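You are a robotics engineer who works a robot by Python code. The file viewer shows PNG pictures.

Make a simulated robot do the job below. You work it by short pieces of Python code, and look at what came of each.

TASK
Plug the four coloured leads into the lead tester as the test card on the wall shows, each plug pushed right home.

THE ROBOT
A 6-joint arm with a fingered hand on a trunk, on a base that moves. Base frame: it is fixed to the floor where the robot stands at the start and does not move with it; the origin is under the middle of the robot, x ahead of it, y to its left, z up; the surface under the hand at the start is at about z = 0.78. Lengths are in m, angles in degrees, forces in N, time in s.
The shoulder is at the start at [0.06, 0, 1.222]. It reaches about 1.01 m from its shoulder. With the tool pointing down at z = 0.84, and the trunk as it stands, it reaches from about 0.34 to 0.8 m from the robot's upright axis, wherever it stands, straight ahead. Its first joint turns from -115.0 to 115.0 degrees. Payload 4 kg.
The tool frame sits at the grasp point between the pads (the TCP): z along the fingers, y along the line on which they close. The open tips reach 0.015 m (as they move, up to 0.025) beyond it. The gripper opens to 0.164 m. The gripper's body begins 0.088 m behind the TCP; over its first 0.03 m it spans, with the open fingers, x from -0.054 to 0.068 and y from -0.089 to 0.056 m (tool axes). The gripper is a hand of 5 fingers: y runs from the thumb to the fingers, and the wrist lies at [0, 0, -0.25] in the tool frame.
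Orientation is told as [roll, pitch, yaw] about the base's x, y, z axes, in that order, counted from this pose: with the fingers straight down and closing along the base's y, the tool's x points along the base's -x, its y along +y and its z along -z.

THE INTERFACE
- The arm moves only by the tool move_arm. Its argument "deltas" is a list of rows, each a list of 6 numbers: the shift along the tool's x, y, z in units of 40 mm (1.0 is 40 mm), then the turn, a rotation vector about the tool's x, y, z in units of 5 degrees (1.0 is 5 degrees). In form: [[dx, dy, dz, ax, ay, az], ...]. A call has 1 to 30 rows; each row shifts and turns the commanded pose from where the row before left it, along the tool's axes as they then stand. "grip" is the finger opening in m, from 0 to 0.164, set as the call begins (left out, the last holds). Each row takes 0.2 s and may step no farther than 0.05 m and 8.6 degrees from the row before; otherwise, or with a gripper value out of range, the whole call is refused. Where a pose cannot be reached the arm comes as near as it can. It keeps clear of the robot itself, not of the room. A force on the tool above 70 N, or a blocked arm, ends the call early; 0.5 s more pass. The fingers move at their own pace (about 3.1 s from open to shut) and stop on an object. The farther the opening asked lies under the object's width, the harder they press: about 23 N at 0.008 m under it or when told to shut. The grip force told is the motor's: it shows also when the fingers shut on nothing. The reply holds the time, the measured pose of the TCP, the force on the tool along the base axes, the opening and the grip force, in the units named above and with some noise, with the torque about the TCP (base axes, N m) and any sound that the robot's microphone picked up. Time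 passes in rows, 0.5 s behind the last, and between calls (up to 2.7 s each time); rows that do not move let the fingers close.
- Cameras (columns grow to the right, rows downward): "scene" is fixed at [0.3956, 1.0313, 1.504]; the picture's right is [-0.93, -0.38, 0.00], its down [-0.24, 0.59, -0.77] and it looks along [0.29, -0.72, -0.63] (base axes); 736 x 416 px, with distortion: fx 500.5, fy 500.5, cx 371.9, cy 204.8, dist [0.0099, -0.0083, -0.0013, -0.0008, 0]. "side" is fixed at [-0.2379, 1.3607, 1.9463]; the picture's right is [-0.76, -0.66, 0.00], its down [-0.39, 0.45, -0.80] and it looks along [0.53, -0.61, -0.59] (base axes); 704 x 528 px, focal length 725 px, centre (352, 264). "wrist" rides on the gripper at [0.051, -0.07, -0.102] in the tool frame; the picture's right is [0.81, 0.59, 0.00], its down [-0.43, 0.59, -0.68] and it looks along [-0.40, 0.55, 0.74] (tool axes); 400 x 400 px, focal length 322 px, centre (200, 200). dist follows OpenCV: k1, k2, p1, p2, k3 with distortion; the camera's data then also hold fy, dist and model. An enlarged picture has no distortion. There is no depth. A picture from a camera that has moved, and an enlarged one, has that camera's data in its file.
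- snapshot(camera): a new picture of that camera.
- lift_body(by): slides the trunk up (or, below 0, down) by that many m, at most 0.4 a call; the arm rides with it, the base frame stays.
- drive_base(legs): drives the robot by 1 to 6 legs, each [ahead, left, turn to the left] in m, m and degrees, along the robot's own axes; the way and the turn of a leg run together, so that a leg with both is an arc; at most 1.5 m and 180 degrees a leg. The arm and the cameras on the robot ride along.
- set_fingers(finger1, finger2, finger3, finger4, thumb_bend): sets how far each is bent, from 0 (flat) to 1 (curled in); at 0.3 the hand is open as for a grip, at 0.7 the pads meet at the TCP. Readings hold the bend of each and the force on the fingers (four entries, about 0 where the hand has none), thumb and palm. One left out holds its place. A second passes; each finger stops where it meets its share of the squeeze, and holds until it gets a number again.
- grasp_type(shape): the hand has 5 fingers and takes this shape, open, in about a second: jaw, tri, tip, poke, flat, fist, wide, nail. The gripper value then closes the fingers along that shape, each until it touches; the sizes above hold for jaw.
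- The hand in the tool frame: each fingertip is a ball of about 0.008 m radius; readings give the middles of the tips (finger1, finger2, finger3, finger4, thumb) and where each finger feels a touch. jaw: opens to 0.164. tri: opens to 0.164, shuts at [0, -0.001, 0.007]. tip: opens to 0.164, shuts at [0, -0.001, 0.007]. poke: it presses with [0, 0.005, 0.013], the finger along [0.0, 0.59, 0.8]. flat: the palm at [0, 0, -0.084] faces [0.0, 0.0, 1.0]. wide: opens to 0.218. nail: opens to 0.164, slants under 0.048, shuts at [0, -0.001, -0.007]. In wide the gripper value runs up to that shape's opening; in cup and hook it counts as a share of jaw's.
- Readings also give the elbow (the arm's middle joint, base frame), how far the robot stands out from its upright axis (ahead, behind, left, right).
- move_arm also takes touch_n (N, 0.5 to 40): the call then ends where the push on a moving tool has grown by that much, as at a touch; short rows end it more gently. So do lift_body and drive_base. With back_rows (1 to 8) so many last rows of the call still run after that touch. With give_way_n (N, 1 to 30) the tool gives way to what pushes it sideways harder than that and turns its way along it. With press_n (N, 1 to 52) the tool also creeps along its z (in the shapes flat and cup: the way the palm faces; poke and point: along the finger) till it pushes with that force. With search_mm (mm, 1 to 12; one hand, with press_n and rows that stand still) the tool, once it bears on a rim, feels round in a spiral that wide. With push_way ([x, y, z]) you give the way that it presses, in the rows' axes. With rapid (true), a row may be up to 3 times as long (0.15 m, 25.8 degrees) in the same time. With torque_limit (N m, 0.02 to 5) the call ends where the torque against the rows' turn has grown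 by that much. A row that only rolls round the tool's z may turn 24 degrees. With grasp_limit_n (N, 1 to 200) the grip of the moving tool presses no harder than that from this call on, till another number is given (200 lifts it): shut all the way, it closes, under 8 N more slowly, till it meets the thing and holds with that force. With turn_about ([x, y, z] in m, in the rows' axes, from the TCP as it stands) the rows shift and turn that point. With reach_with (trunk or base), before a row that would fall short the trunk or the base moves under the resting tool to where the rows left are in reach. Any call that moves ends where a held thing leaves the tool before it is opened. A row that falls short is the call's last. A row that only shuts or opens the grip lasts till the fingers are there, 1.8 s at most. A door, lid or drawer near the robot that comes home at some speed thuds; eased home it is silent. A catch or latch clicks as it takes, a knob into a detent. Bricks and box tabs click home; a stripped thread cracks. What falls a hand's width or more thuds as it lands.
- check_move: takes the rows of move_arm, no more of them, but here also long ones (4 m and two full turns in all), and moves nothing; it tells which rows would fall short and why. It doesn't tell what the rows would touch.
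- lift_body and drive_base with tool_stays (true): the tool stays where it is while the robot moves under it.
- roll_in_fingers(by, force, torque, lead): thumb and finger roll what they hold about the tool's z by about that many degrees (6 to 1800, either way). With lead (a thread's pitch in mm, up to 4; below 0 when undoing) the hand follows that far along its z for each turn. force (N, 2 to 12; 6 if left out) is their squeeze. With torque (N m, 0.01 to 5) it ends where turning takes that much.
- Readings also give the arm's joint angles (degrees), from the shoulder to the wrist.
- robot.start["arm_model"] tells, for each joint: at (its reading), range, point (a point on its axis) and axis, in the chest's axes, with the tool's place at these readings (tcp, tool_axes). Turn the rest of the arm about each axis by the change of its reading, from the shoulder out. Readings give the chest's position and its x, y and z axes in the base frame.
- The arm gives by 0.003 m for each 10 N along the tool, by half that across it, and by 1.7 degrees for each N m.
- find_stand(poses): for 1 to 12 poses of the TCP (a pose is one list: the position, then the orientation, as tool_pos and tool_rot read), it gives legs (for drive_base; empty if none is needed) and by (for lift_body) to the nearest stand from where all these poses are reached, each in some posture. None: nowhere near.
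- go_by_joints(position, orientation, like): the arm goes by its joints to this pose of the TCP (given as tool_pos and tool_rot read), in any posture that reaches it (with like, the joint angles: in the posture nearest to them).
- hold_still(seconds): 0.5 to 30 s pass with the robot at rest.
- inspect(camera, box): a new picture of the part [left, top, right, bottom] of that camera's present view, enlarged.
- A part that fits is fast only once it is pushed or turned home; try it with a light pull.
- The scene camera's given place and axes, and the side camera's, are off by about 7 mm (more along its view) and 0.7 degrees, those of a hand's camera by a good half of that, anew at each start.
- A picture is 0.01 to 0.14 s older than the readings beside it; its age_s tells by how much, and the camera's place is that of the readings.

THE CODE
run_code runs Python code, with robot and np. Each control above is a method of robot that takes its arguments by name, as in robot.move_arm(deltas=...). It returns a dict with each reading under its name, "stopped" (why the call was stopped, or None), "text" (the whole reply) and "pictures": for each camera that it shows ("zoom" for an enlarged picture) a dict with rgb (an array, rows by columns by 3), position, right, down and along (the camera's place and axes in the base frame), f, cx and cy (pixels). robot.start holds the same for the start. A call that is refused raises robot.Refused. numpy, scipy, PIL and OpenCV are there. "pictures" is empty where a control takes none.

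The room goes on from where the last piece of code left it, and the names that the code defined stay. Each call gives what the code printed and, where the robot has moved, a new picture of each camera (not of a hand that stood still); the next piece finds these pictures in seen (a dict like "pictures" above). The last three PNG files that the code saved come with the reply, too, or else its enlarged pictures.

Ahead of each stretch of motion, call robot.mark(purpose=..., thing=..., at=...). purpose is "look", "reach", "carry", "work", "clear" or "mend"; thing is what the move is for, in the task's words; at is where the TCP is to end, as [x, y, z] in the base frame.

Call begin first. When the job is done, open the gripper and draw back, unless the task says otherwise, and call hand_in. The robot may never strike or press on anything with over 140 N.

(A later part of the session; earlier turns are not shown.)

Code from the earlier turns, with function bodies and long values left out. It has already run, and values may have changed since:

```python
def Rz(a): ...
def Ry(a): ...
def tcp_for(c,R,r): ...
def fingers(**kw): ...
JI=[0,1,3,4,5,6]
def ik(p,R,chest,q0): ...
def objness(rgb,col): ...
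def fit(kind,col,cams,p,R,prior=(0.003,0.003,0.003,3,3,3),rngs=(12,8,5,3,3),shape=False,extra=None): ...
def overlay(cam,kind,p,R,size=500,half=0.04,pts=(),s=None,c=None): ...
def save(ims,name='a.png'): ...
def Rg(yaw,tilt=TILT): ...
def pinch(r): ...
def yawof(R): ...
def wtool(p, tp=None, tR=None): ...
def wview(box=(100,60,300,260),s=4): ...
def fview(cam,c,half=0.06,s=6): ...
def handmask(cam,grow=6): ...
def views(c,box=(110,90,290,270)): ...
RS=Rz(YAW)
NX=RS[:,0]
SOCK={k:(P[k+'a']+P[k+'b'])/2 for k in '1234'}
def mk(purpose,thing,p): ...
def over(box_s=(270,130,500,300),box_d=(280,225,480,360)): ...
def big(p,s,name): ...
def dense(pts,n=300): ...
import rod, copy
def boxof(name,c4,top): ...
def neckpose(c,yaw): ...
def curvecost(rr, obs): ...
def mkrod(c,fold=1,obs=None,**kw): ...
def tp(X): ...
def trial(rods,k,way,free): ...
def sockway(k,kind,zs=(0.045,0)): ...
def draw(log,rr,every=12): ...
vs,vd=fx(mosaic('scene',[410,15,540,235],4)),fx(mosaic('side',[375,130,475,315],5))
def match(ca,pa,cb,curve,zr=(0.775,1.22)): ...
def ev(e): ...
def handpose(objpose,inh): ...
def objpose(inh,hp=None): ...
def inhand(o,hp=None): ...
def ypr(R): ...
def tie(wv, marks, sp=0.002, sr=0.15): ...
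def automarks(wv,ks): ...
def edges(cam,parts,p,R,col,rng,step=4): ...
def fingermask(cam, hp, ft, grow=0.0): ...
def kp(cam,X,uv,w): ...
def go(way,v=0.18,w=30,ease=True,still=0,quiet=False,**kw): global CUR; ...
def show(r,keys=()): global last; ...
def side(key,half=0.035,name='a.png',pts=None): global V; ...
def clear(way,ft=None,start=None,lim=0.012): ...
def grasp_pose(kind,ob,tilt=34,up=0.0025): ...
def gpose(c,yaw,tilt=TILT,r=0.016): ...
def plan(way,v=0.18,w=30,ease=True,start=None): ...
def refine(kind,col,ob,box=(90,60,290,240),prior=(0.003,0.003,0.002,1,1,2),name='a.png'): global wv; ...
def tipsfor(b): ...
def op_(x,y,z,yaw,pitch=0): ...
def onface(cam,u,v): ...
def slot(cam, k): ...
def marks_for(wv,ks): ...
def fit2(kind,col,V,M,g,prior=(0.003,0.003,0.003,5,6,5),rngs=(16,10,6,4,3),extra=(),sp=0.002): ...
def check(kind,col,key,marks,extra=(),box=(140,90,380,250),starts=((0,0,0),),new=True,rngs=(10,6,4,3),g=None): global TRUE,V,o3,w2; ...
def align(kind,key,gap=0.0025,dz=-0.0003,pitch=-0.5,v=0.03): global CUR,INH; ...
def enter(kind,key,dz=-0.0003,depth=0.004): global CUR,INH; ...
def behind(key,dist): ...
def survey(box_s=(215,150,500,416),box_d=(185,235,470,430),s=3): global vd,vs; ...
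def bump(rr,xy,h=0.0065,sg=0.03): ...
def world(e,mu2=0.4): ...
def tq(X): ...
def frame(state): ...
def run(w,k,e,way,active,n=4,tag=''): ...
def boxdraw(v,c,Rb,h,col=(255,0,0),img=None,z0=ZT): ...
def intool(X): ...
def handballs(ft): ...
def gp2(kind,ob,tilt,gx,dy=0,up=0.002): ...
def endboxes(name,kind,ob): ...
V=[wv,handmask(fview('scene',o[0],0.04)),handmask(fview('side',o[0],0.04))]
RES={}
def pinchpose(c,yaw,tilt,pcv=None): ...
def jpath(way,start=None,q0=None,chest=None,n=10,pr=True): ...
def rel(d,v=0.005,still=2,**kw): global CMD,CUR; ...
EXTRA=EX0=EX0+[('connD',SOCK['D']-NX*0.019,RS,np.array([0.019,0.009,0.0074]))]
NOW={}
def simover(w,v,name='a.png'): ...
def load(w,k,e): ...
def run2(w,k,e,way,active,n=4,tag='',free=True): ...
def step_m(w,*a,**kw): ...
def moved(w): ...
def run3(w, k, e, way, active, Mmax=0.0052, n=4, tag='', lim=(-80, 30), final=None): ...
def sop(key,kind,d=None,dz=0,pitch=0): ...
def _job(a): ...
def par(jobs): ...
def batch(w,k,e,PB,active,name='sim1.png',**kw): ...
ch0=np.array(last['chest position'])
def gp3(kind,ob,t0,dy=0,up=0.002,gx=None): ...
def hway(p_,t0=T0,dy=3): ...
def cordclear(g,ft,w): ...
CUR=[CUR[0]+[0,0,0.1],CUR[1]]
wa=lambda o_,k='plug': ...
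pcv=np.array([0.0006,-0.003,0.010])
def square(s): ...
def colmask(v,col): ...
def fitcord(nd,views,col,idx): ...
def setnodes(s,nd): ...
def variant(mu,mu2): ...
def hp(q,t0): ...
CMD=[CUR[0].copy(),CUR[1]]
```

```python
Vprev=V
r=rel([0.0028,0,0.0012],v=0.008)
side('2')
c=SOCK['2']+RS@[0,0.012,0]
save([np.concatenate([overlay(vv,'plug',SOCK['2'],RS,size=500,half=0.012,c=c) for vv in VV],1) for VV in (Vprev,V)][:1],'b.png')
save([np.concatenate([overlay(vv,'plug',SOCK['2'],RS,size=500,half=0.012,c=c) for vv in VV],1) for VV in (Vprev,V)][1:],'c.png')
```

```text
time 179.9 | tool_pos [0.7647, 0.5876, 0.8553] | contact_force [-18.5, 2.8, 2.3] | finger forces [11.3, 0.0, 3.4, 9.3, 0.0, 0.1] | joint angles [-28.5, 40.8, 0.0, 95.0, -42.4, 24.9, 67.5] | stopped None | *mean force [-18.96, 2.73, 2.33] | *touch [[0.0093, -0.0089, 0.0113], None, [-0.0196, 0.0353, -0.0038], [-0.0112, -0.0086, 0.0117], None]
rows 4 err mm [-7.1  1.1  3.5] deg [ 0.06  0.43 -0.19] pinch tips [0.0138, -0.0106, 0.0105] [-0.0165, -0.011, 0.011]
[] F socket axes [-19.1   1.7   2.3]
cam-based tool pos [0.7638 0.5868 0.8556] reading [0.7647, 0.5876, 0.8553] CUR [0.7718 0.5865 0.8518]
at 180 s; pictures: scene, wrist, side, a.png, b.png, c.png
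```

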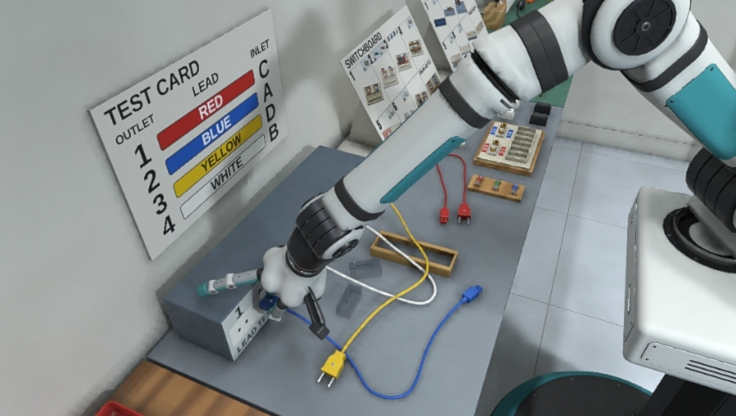

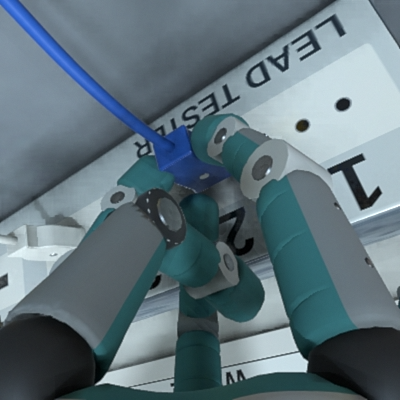

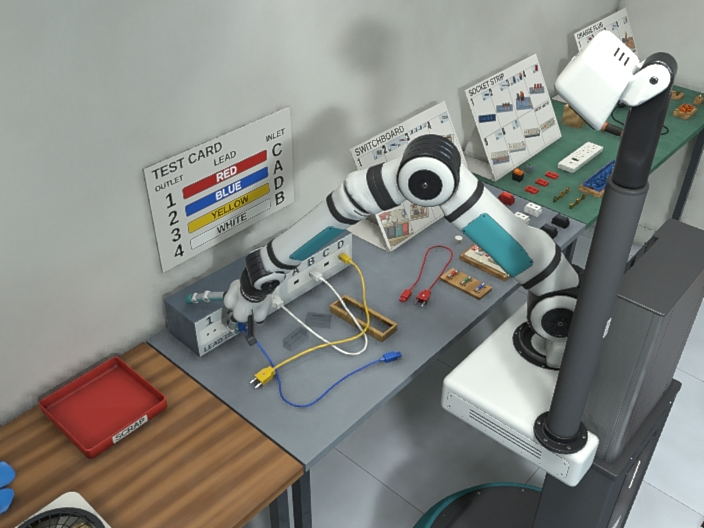

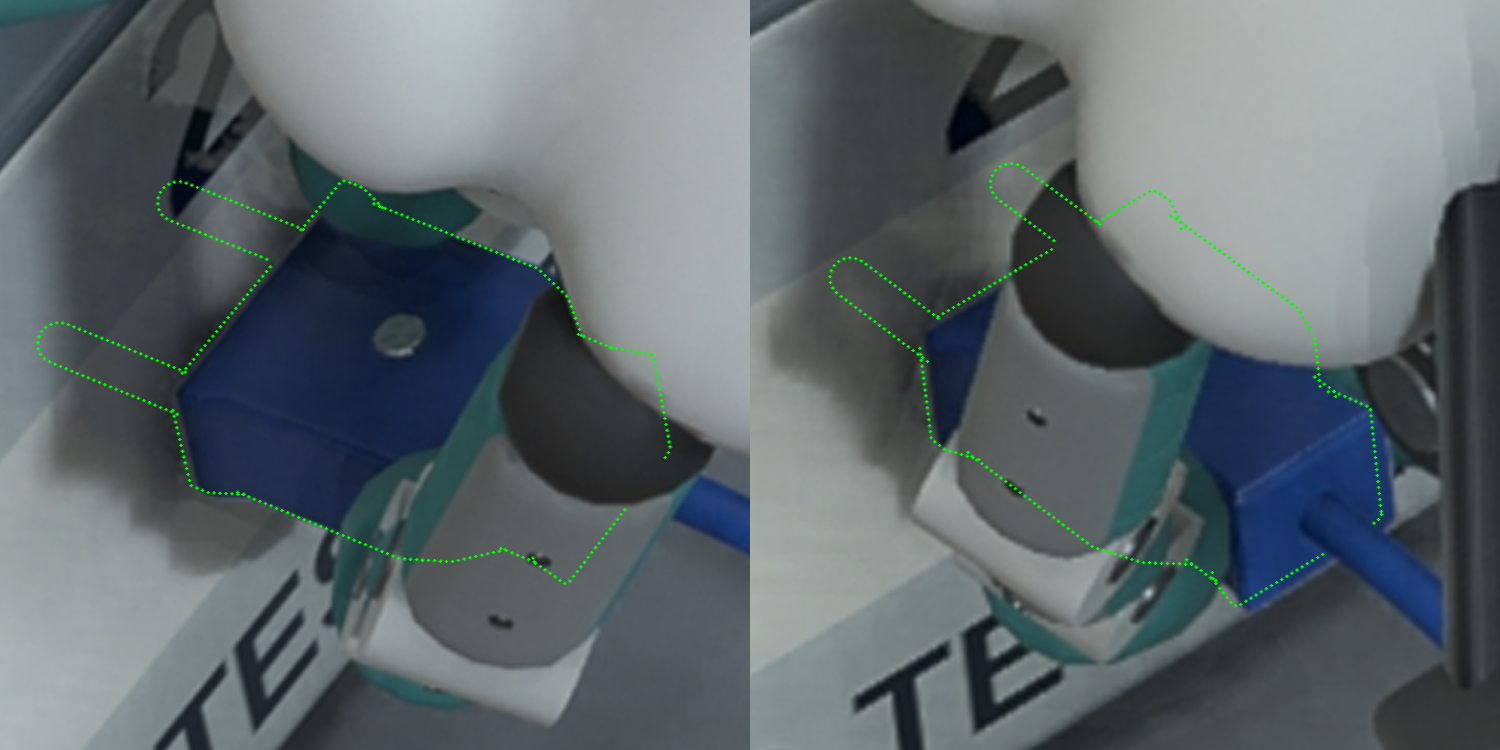

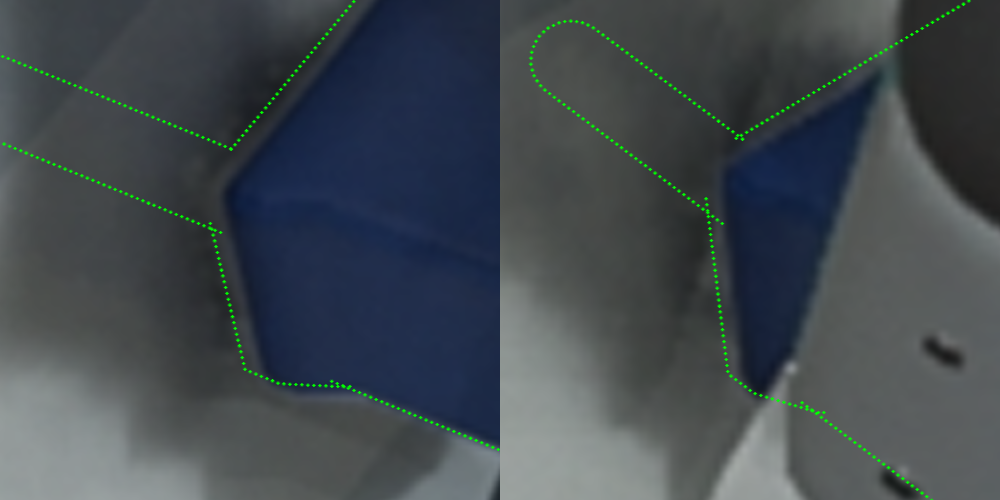

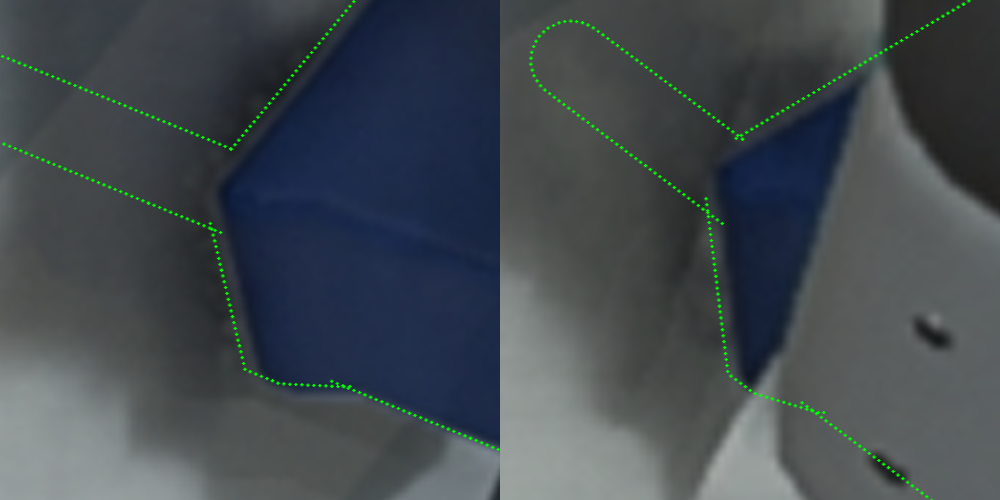

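```python
mk('work','blue lead plug: light pull',CMD[0]-NX*0.019)
r=rel([-0.0195,0,-0.0028],v=0.03)
mk('clear','blue lead plug',CMD[0])
fingers(finger1=0.605,finger4=0.605,finger3=0.62)
side('2',name='c.png')
EXTRA=EX0=EX0+[('plug2',SOCK['2']-NX*0.019,RS,np.array([0.019,0.0135,0.007]))]
survey(s=4)
```

```text
time 181.3 | tool_pos [0.7545, 0.5883, 0.8515] | contact_force [4.9, -0.9, -0.8] | finger forces [4.3, 0.0, 0.0, 5.3, 0.0, 0.1] | joint angles [-29.4, 39.5, 0.0, 97.9, -47.1, 23.8, 72.9] | stopped None | *mean force [5.38, -1.13, -1.32] | *touch [[0.0078, -0.0035, 0.0105], None, None, [-0.0102, -0.0037, 0.0096], None]
rows 6 err mm [2.2 0.8 2.5] deg [ 0.12 -0.27 -0.17] pinch tips [0.0139, -0.0035, 0.01] [-0.0157, -0.0043, 0.0093]
[] F socket axes [ 5.4 -0.8 -1.3]
time 182.6 | tool_pos [0.7536, 0.5886, 0.8517] | contact_force [0.4, -1.0, -0.5] | opening 0.0509 | gripper_force 0.0 | bend [0.59, 0.02, 0.62, 0.59, 0.99] | finger forces [0.0, 0.0, 0.0, 0.1, 0.0, 0.0] | fingertips [[0.0269, -0.0094, 0.0057], [0.0693, 0.0952, -0.0112], [-0.0136, 0.0191, 0.0071], [-0.0276, -0.009, 0.0073], [-0.0003, 0.0284, -0.0405]] | stopped None | *mean force [1.13, -0.46, -0.05]
cam-based tool pos [0.7528 0.5877 0.8527] reading [0.7536, 0.5886, 0.8517] CUR [0.7523 0.5875 0.849 ]
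at 183 s; pictures: scene, wrist, side, c.png, a.png, b.png
```

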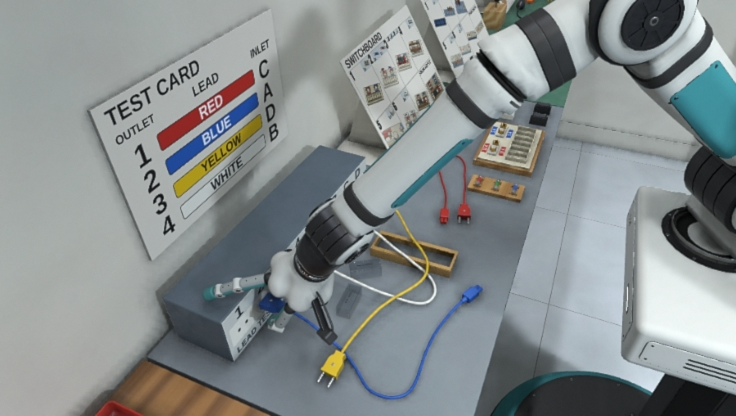

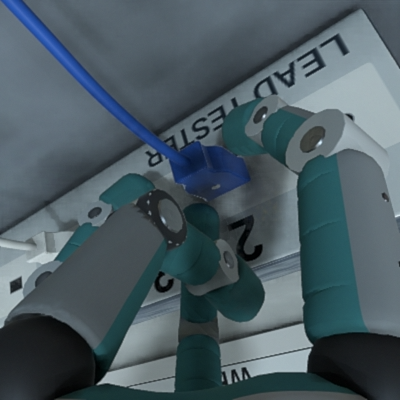

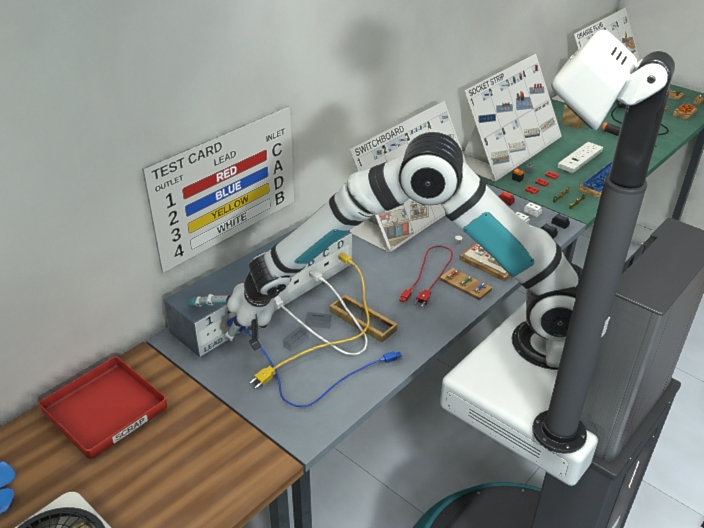

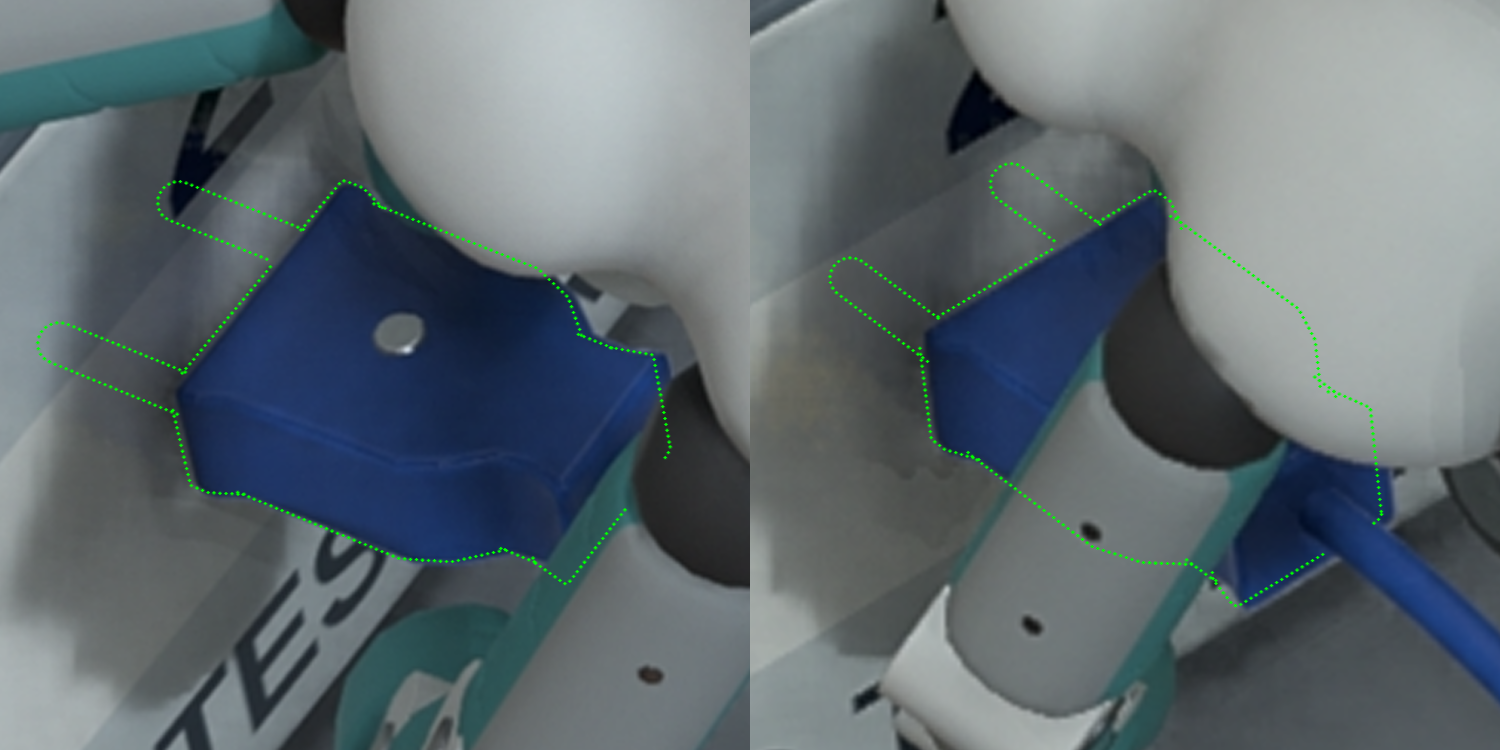

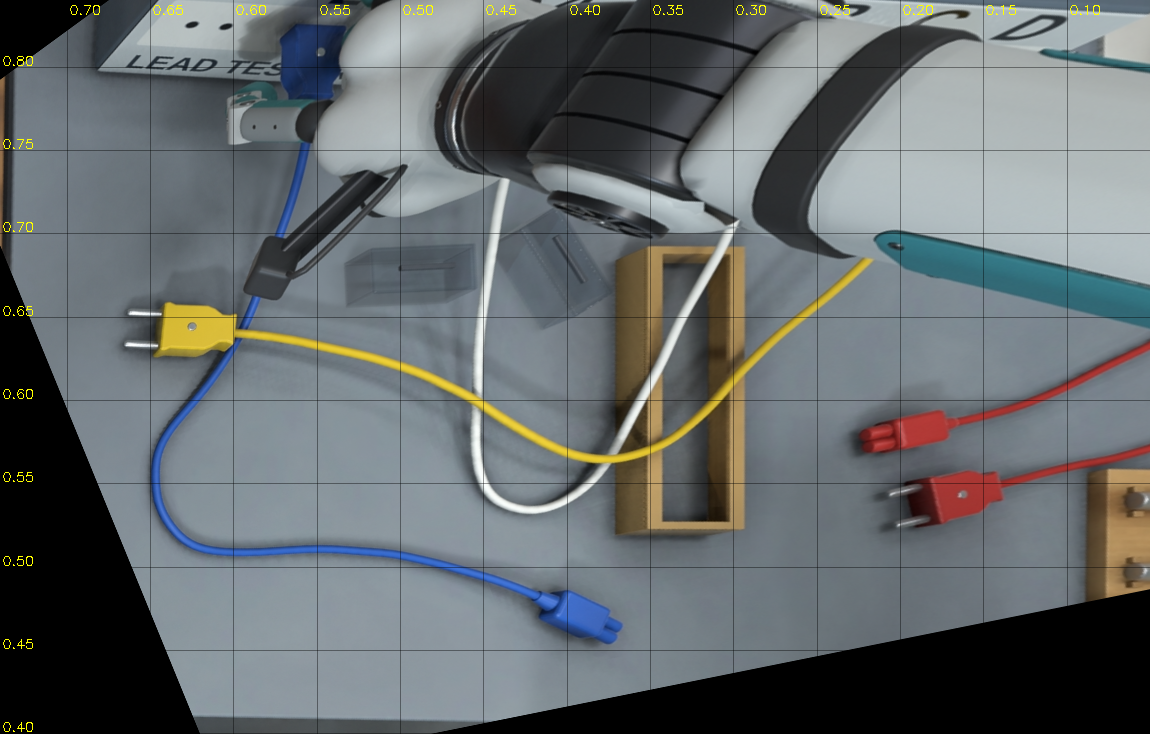

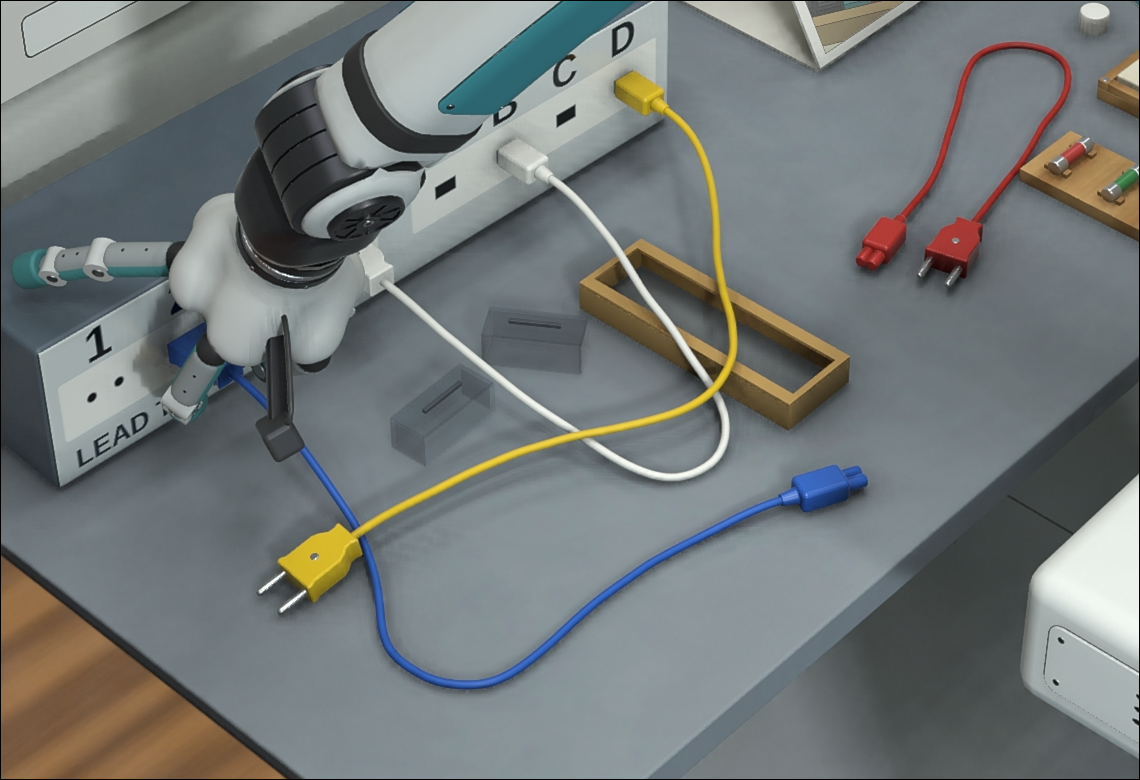

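```python
def refit(nm,kind,g):
    Vs=[fview('scene',g[0],0.05),fview('side',g[0],0.05)]
    o=fit(kind,nm[0],Vs,*g,prior=(0.006,0.006,0.004,10,10,10),rngs=(30,20,12,8,5,3))
    o=fit(kind,nm[0],Vs,*o,prior=(0.003,0.003,0.003,6,6,6),rngs=(12,8,5,3))
    NOW[nm]=o; return np.concatenate([overlay(c_,kind,*o,size=450,half=0.04) for c_ in Vs],0)
save([refit('Yp','plug',op_(0.639,0.648,0.787,87,7)),refit('Bc','conn',op_(0.464,0.385,0.7867,-112))])
wS=copy.deepcopy(RES['w',0])
for k,e,nm in (('B','conn','Bc'),('Y','plug','Yp')):
    o=NOW[nm]; wS.move(k,e,[(o[0]+[0,0,0.0003],o[1])],active='YB')
wS.settle(30,'YB')
for k,e in (('B','conn'),('Y','plug')): del wS.r[k].hold[e]
wS.settle(60,'YB'); simover(wS,vd,'b.png')
```

```text
plug Y p [0.6415 0.6446 0.7863] ypr [84.    9.87  0.96] n [182, 132] med 0.71
plug Y p [0.6416 0.6445 0.7862] ypr [83.82 10.12  1.16] n [186, 131] med 0.63
conn B p [0.4651 0.3844 0.7863] ypr [-115.63   -0.     -1.75] n [94, 85] med 0.2
conn B p [0.4651 0.3843 0.7863] ypr [-115.65   -0.01   -1.85] n [94, 85] med 0.18
at 183 s; pictures: a.png, b.png
```

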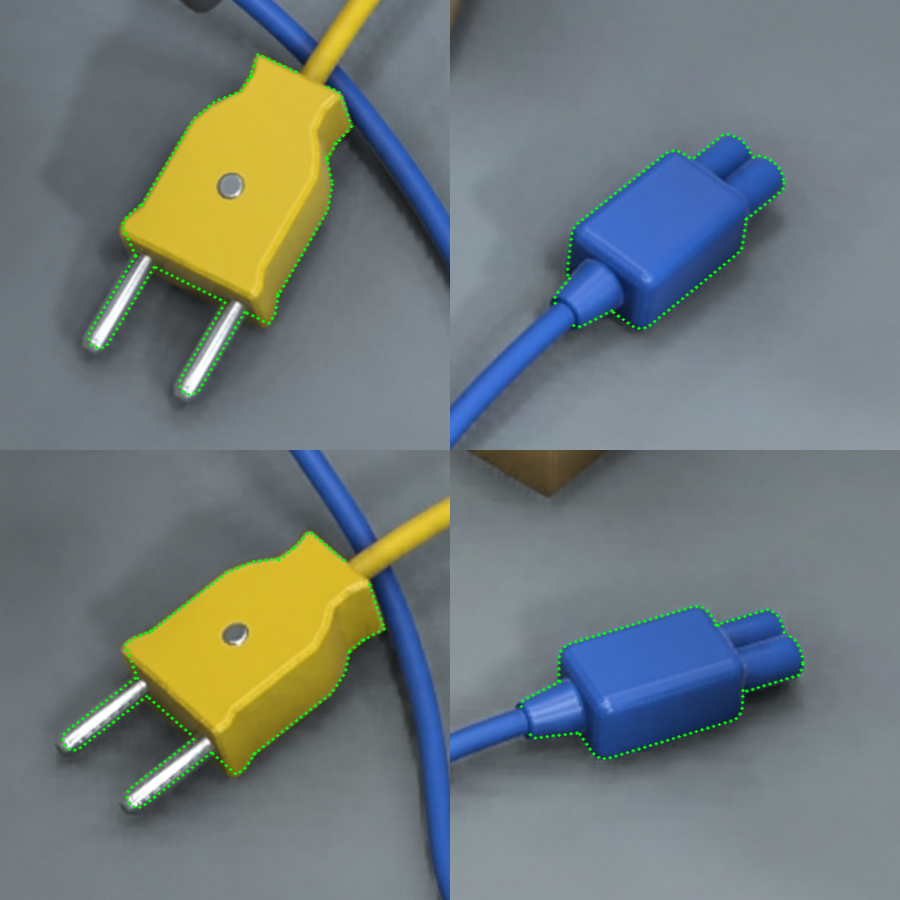

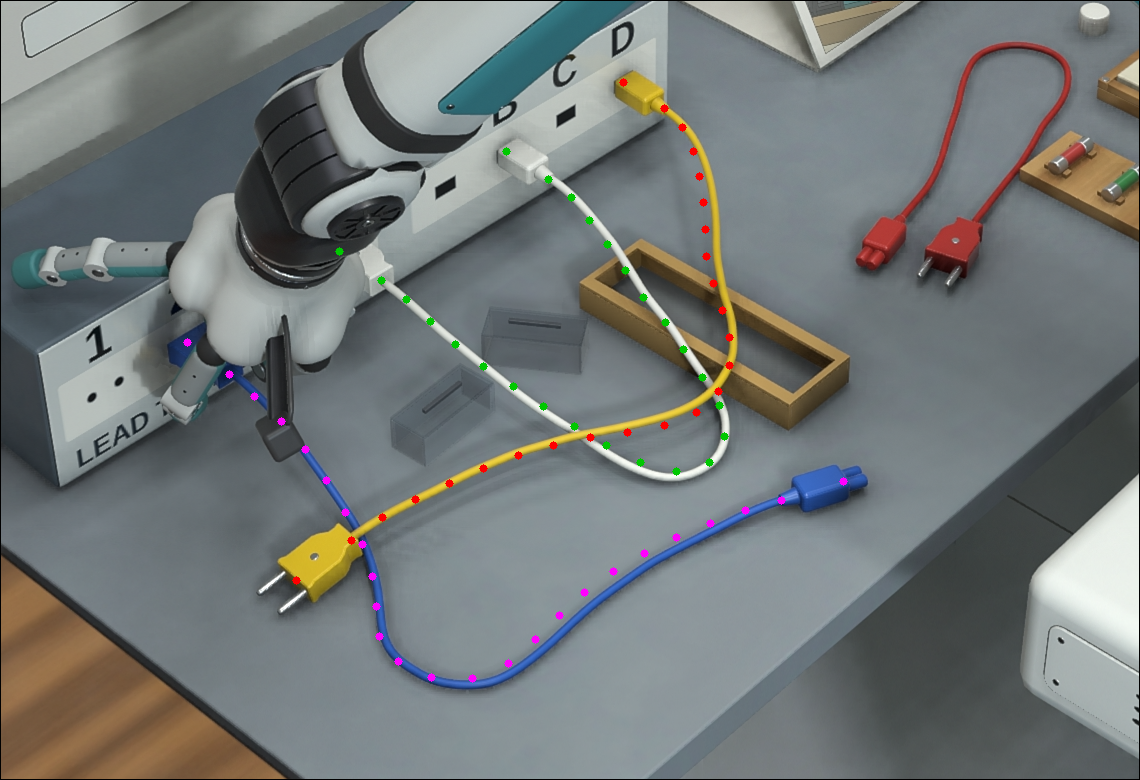

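```python
for s in wS.r.values(): s.obs=list(s.obs)
print(moved(wS))
ob=NOW['Yp']; T0=37
c=ob[0]+ob[1]@[-0.034,0,0]; c[2]=0.7937; Rr=Rg(84,T0-8); G=(tcp_for(c,Rr,0.016),Rr)
ft=tipsfor([0.612,0,0.62,0.612,1]); EXTRA=EX0+endboxes('Yp','plug',ob)[:2]
print(cordclear(G,ft,wS)); clear([G],ft,start=(G[0]+[0,0,0.04],G[1]),lim=0.009); EXTRA=EX0
fin3=[(SOCK['3']-NX*0.028,RS),(SOCK['3'],RS)]
PB={'ya':[(0.642,0.612,0.83,80,3),(0.675,0.595,0.875,58,-5),(0.705,0.56,0.885,30,-5),(0.72,0.535,0.865,8,-5),sop('3','plug',0.031,0.002,-1)],
    'yb':[(0.642,0.612,0.83,80,3),(0.68,0.60,0.89,55,-8),(0.72,0.56,0.91,25,-8),(0.725,0.533,0.88,3,-8),sop('3','plug',0.031,0.002,-1)]}
qG=ik(*G,ch0,[-30,30,0,100,60,45,-100])[0]; print(np.round(qG[JI]))
for nm,p_ in PB.items():
    way=[hp(q,T0) for q in p_]; Q=jpath(way,start=G,q0=qG,chest=ch0,n=10); clear(way,tipsfor([0.66,0,0.655,0.66,1]),start=G)
batch(wS,'Y','plug',PB,'YB',Mmax=0.008,n=4,final=fin3,stop=-5,name='a.png')
```

```text
{'cov1': (np.float64(1.0), -5.2)}
{'B/f1': -1.6, 'B/f4': -10.8}
clearance mm {'Yp/f4': 7.3, 'Ypn/f1': 7.9, 'Ypn/f4': 7.8, 'Yp/f1': 7.3, 'table/f1': 4.5, 'table/f4': 4.5, 'Yp/f3': 2.4, 'Ypn/f3': 8.6}
[-19.  29. 107.  43.  40. -98.]
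[-18  28 108  44  40 -99] 
[-16  22 111  52  39 -99] 
[-16  19 114  58  35 -97] 
[-16  17 117  66  29 -96] 
[-17  15 118  66  22 -88] 
[-18  14 119  62  14 -76] 
[-20  13 120  42   7 -47] 
[-22  14 120 -39   5  42] 
[-24  17 118 -69  12  82] 
[-26  22 114 -61  20  84] 
clearance mm {'table/f1': 10.5, 'table/f4': 10.5}
[-18  28 108  44  40 -99] 
[-16  22 111  52  39 -99] 
[-16  18 114  60  35 -98] 
[-16  16 117  70  29 -99] 
[-17  14 118  72  21 -93] 
[-19  13 118  66  13 -78] 
[-20  12 119  40   6 -43] 
[-23  13 119 -59   7  65] 
[-25  15 119 -79  15  94] 
[-26  22 114 -61  20  84] 
clearance mm {'table/f1': 10.4, 'table/f4': 10.4}
ya 5s moved {'cov1': (np.float64(1.0), -5.2)} end load [-0.6 -1.2  8.8]
    slip[max torque]: 0[-1 -2 -1] 0[-1 -2  3] 0[-1 -3  5] 0[-1 -3  7] 0[-1 -3  9]
    B conn [0.465 0.387 0.787] [-120.2   -2.2    0. ] min x 0.464
yb 7s moved {'cov1': (np.float64(1.0), -5.2)} end load [-0.6 -1.2  8.8]
    slip[max torque]: 0[-1 -2 -1] 0[-1 -2  3] 0[-1 -4  6] 0[-1 -4  7] 0[-1 -3  9]
    B conn [0.465 0.387 0.787] [-120.6   -2.2    0. ] min x 0.464
at 183 s; pictures: a.png
```

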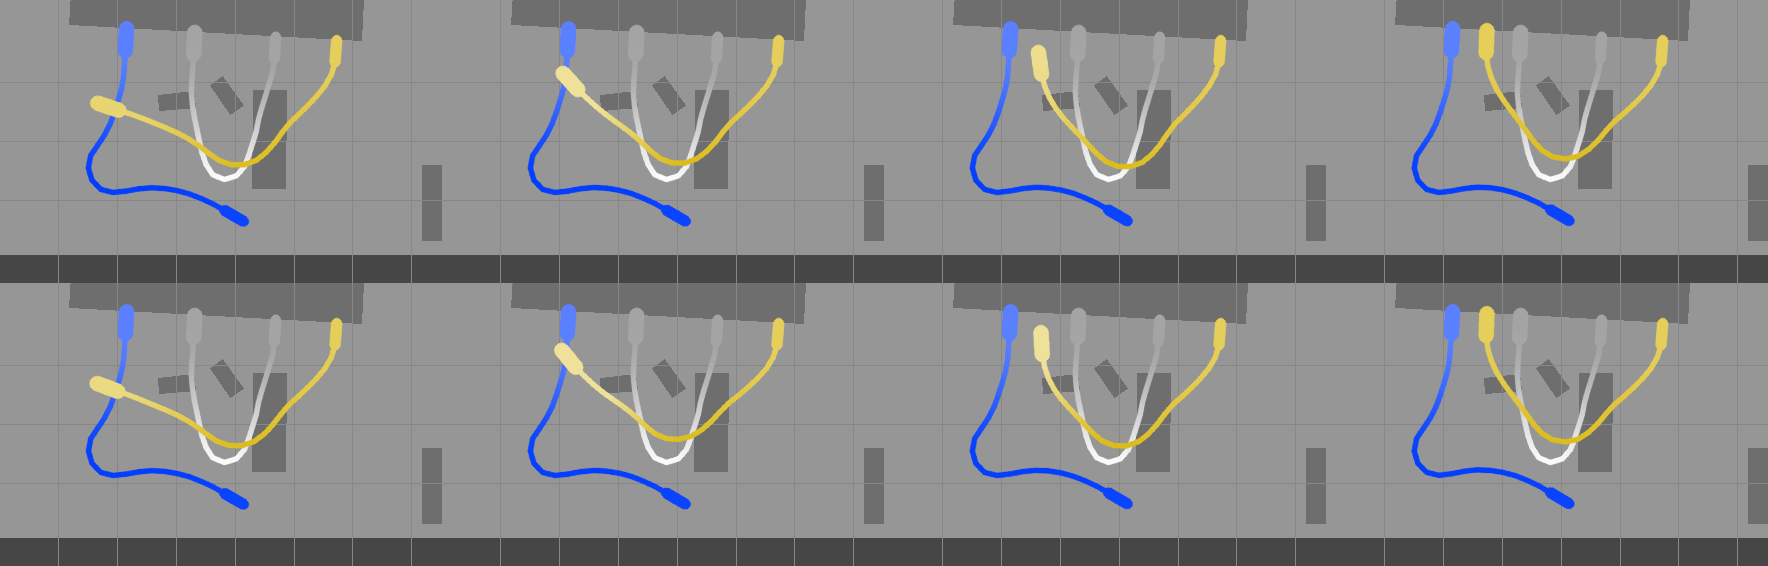

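View /workdir/runs/start0/a.png

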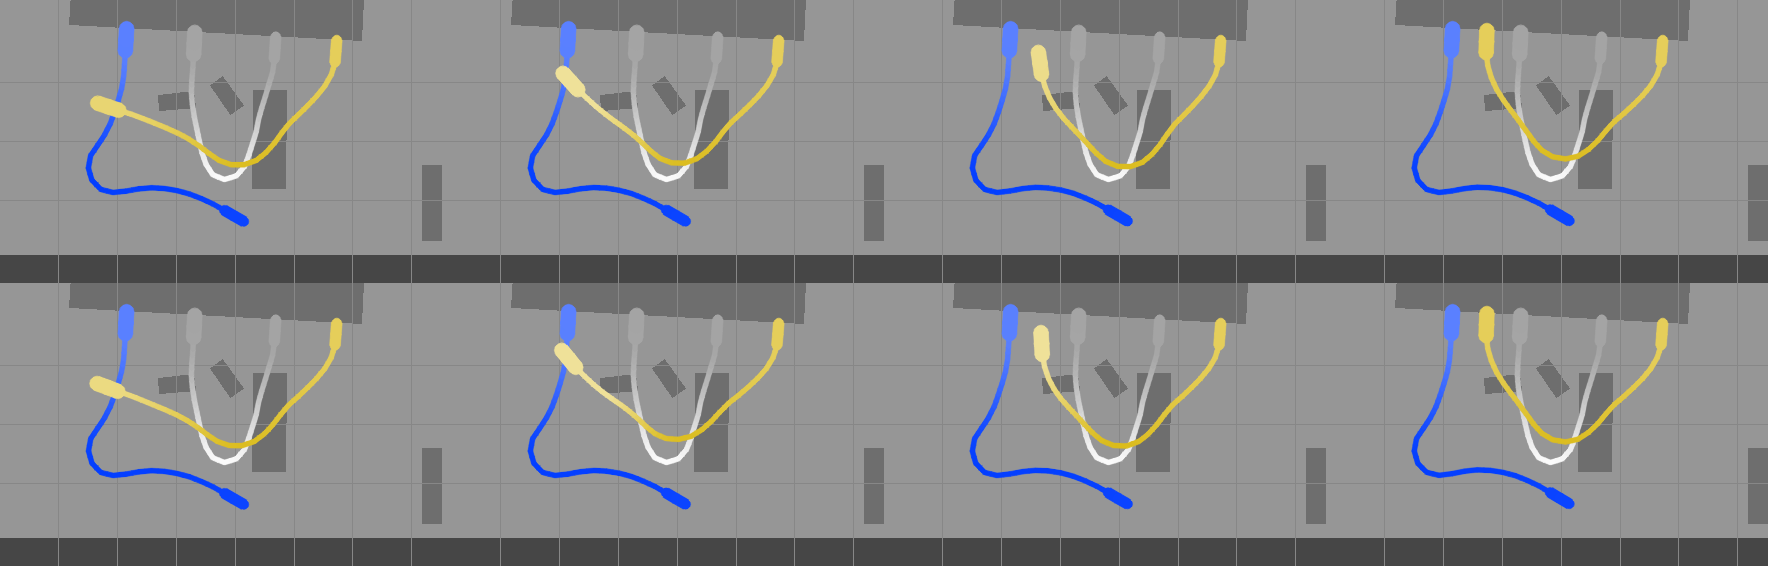

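```python
hov=(G[0]+[0,0,0.036],G[1])
way=[pinchpose((0.745,0.588,0.875),-2,28),pinchpose((0.70,0.595,0.915),28,22),(hov[0]+[0,0,0.1],hov[1])]
Q=jpath(way,n=8); clear(way)
mk('reach','yellow lead plug',G[0])
go(way,v=0.14,w=38)
r=show(robot.lift_body(by=-0.1),('time','tool_pos','contact_force','joint angles','chest position','stopped'))
CUR=[CUR[0]+[0,0,-0.1],CUR[1]]
o=refine('plug','Y',ob,box=(90,60,300,250)); print((wa(o)-wa(ob))*1000)
```

```text
[-29  39  98 -45  24  71] 
[-27  32 101 -24  24  42] 
[-26  28 103  -8  25  15] 
[-25  26 105   5  27 -10] 
[-23  24 107  20  28 -38] 
[-21  23 109  31  31 -60] 
[-20  24 108  37  36 -79] 
[-19  25 107  40  43 -94] 
clearance mm {'tester/f3': 8.1, 'plug2/f1': 7.2, 'plug2/f3': 8.6, 'plug2/f4': 8.4}
time 186.1 | tool_pos [0.6376, 0.6124, 0.9417] | contact_force [0.0, -0.3, 0.6] | finger forces [0.0, 0.0, 0.0, 0.0, 0.0, 0.0] | joint angles [-18.8, 24.4, 0.0, 106.7, 40.1, 43.3, -94.1] | stopped None
rows 15 err mm [-0.5  0.2  3.5] deg [-0.01 -0.1   0.2 ] pinch tips [0.0273, -0.0095, 0.0058] [-0.0268, -0.0088, 0.0072]
time 187.8 | tool_pos [0.6394, 0.613, 0.8431] | contact_force [0.2, 0.4, 0.3] | joint angles [-18.7, 24.3, 0.0, 106.8, 40.1, 43.3, -94.1] | chest position [0.0804, 0.33, 0.9941] | stopped None
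cam-based tool pos [0.638  0.6123 0.8424] reading [0.6394, 0.613, 0.8431] CUR [0.6379 0.6123 0.8396]
plug Y p [0.6417 0.6454 0.7851] ypr [84.28 10.74  1.1 ] n [141] med 0.38
offset mm [ 0.1  0.9 -1. ] [ 0.4  0.6 -0.1]
[ 0.3975  0.9386 -0.7131]
at 188 s; pictures: scene, wrist, side, a.png
```

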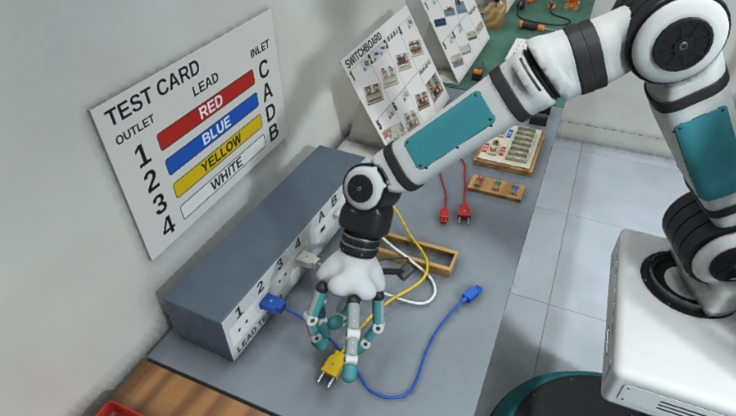

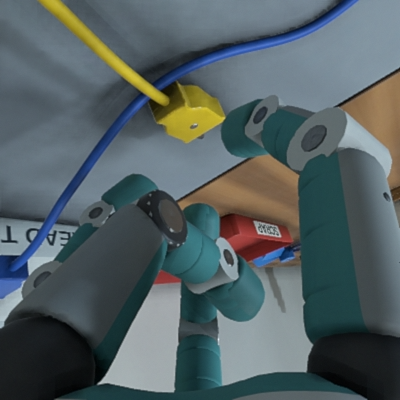

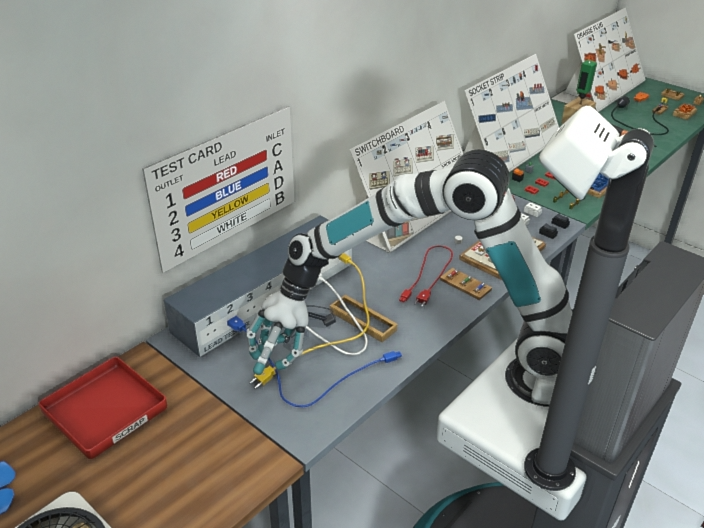

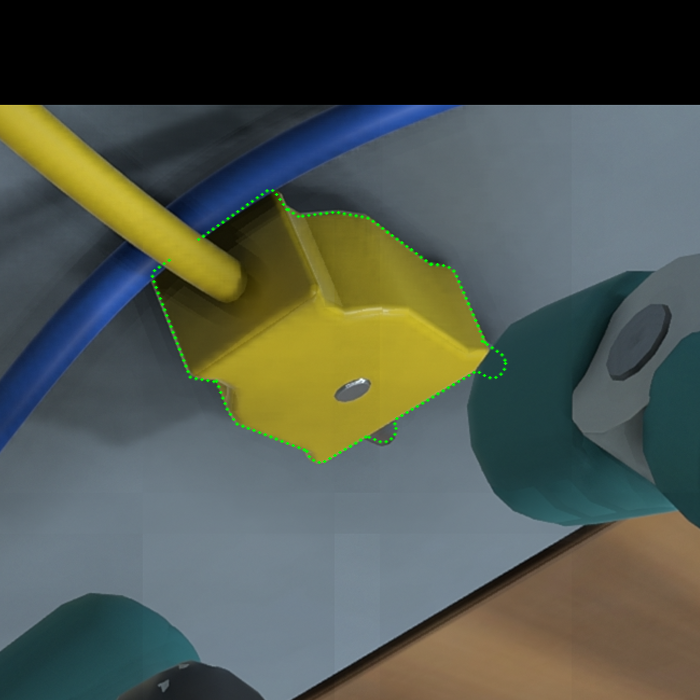

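```python
CUR[0]-=(wa(o)-wa(ob))
go([G],v=0.045,w=15)
wv=handmask(wview((90,60,330,280))); wv['k']=1.5
o=fit('plug','Y',[wv],*ob,prior=(0.003,0.003,0.003,4,4,4),rngs=(20,12,8,5,3)); print((wa(o)-wa(ob))*1000)
save([overlay(wv,'plug',*o,size=700,half=0.045),overlay(fview('scene',ob[0],0.05),'plug',*ob,size=700,half=0.05)])
I2=inhand(o); print('closed tips in plug frame',np.round(I2[1].T@(pcv-I2[0])*1000,1))
```

```text
time 189.7 | tool_pos [0.6406, 0.6128, 0.8032] | contact_force [-0.3, 0.5, 0.7] | finger forces [0.0, 0.0, 0.0, 0.0, 0.0, 0.1] | joint angles [-18.7, 28.5, 0.0, 107.2, 43.5, 39.9, -98.5] | stopped None
rows 7 err mm [2.5 0.6 1. ] deg [ 0.09 -0.11  0.1 ] pinch tips [0.0273, -0.0095, 0.0058] [-0.0268, -0.0088, 0.0072]
cam-based tool pos [0.6402 0.6139 0.8037] reading [0.6406, 0.6128, 0.8032] CUR [0.6381 0.6122 0.8022]
plug Y p [0.6462 0.6453 0.7849] ypr [80.47  7.17 -1.16] n [113] med 0.43
[ 2.7802  0.7328 -2.8538]
closed tips in plug frame [-32.4   3.2   3.1]
at 190 s; pictures: scene, wrist, side, a.png
```

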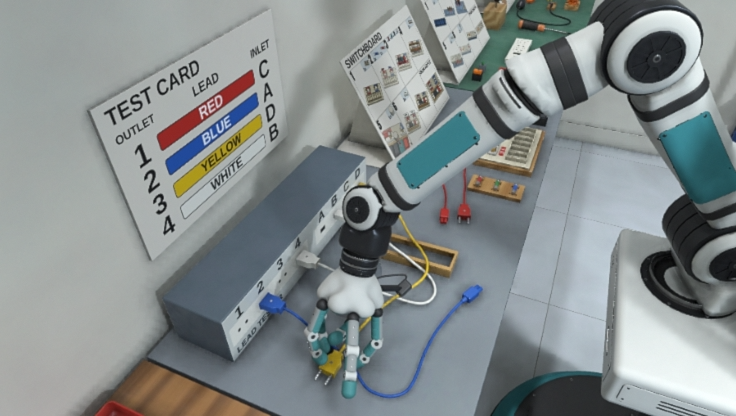

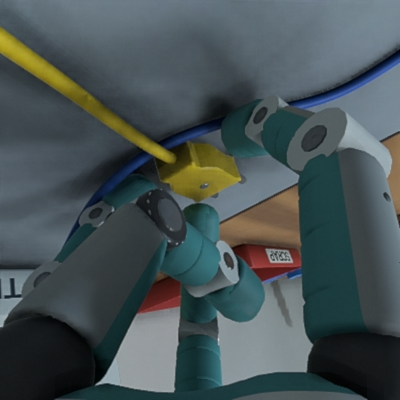

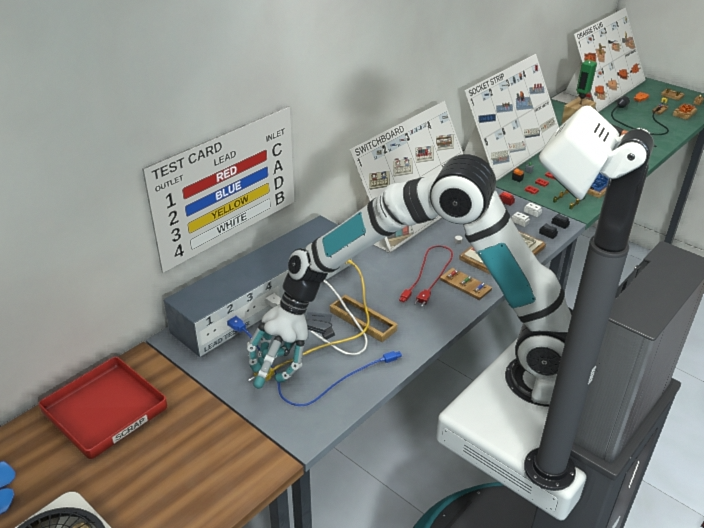

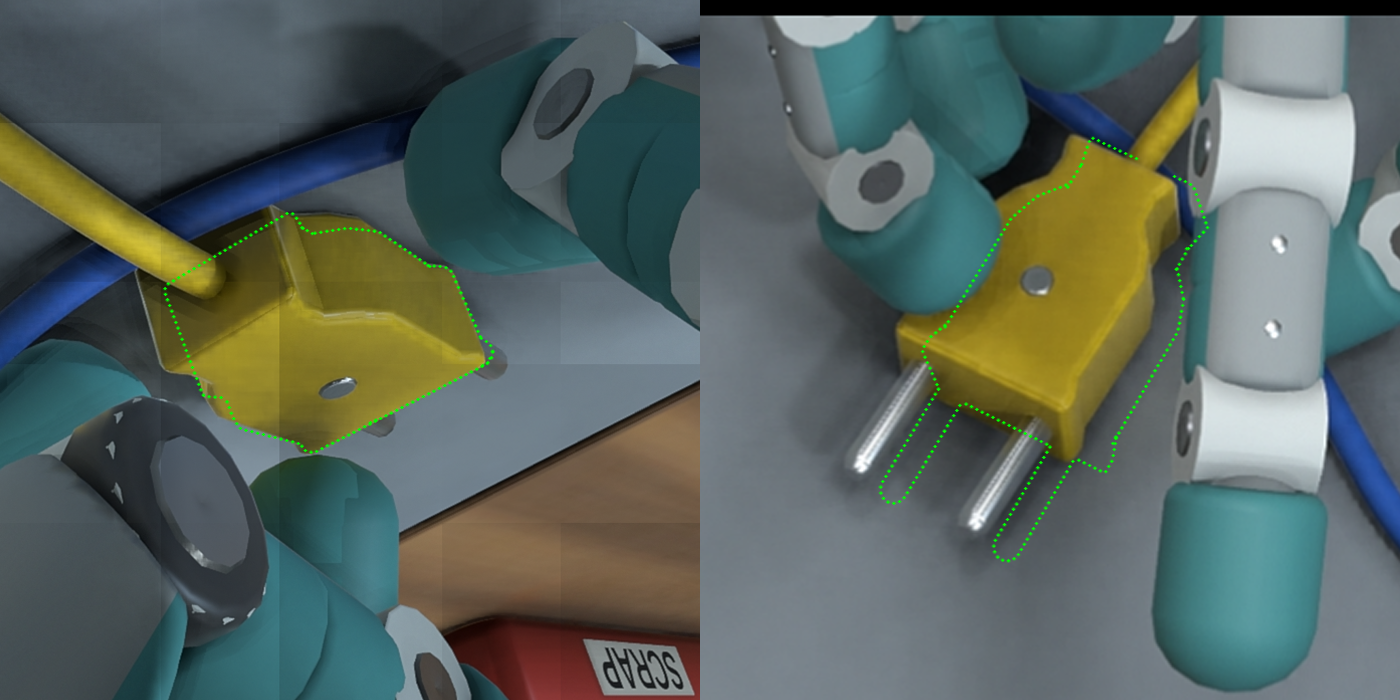

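```python
sv=handmask(fview('scene',ob[0],0.05)); sv['mask']|=fingermask(sv,CUR,last['fingertips'])
g=(ob[0]+[0.0045,-0.001,0],Rz(83)@Ry(10))
o2=fit('plug','Y',[sv],*g,prior=(0.003,0.003,0.0005,3,2,2),rngs=(20,12,8,5,3))
o=fit('plug','Y',[wv],o2[0]+[-0.001,0,0],o2[1],prior=(0.003,0.003,0.003,4,4,4),rngs=(30,20,12,8,5,3))
save([overlay(wv,'plug',*o,size=700,half=0.045),overlay(sv,'plug',*o2,size=700,half=0.05)])
I2=inhand(o); print('closed tips in plug frame',np.round(I2[1].T@(pcv-I2[0])*1000,1))
```

```text
plug Y p [0.6465 0.6447 0.786 ] ypr [82.07  8.58 -0.86] n [153] med 0.51
plug Y p [0.6451 0.6428 0.7864] ypr [84.65  0.18  0.55] n [150] med 0.27
closed tips in plug frame [-28.9   4.8   5.5]
at 190 s; pictures: a.png
```

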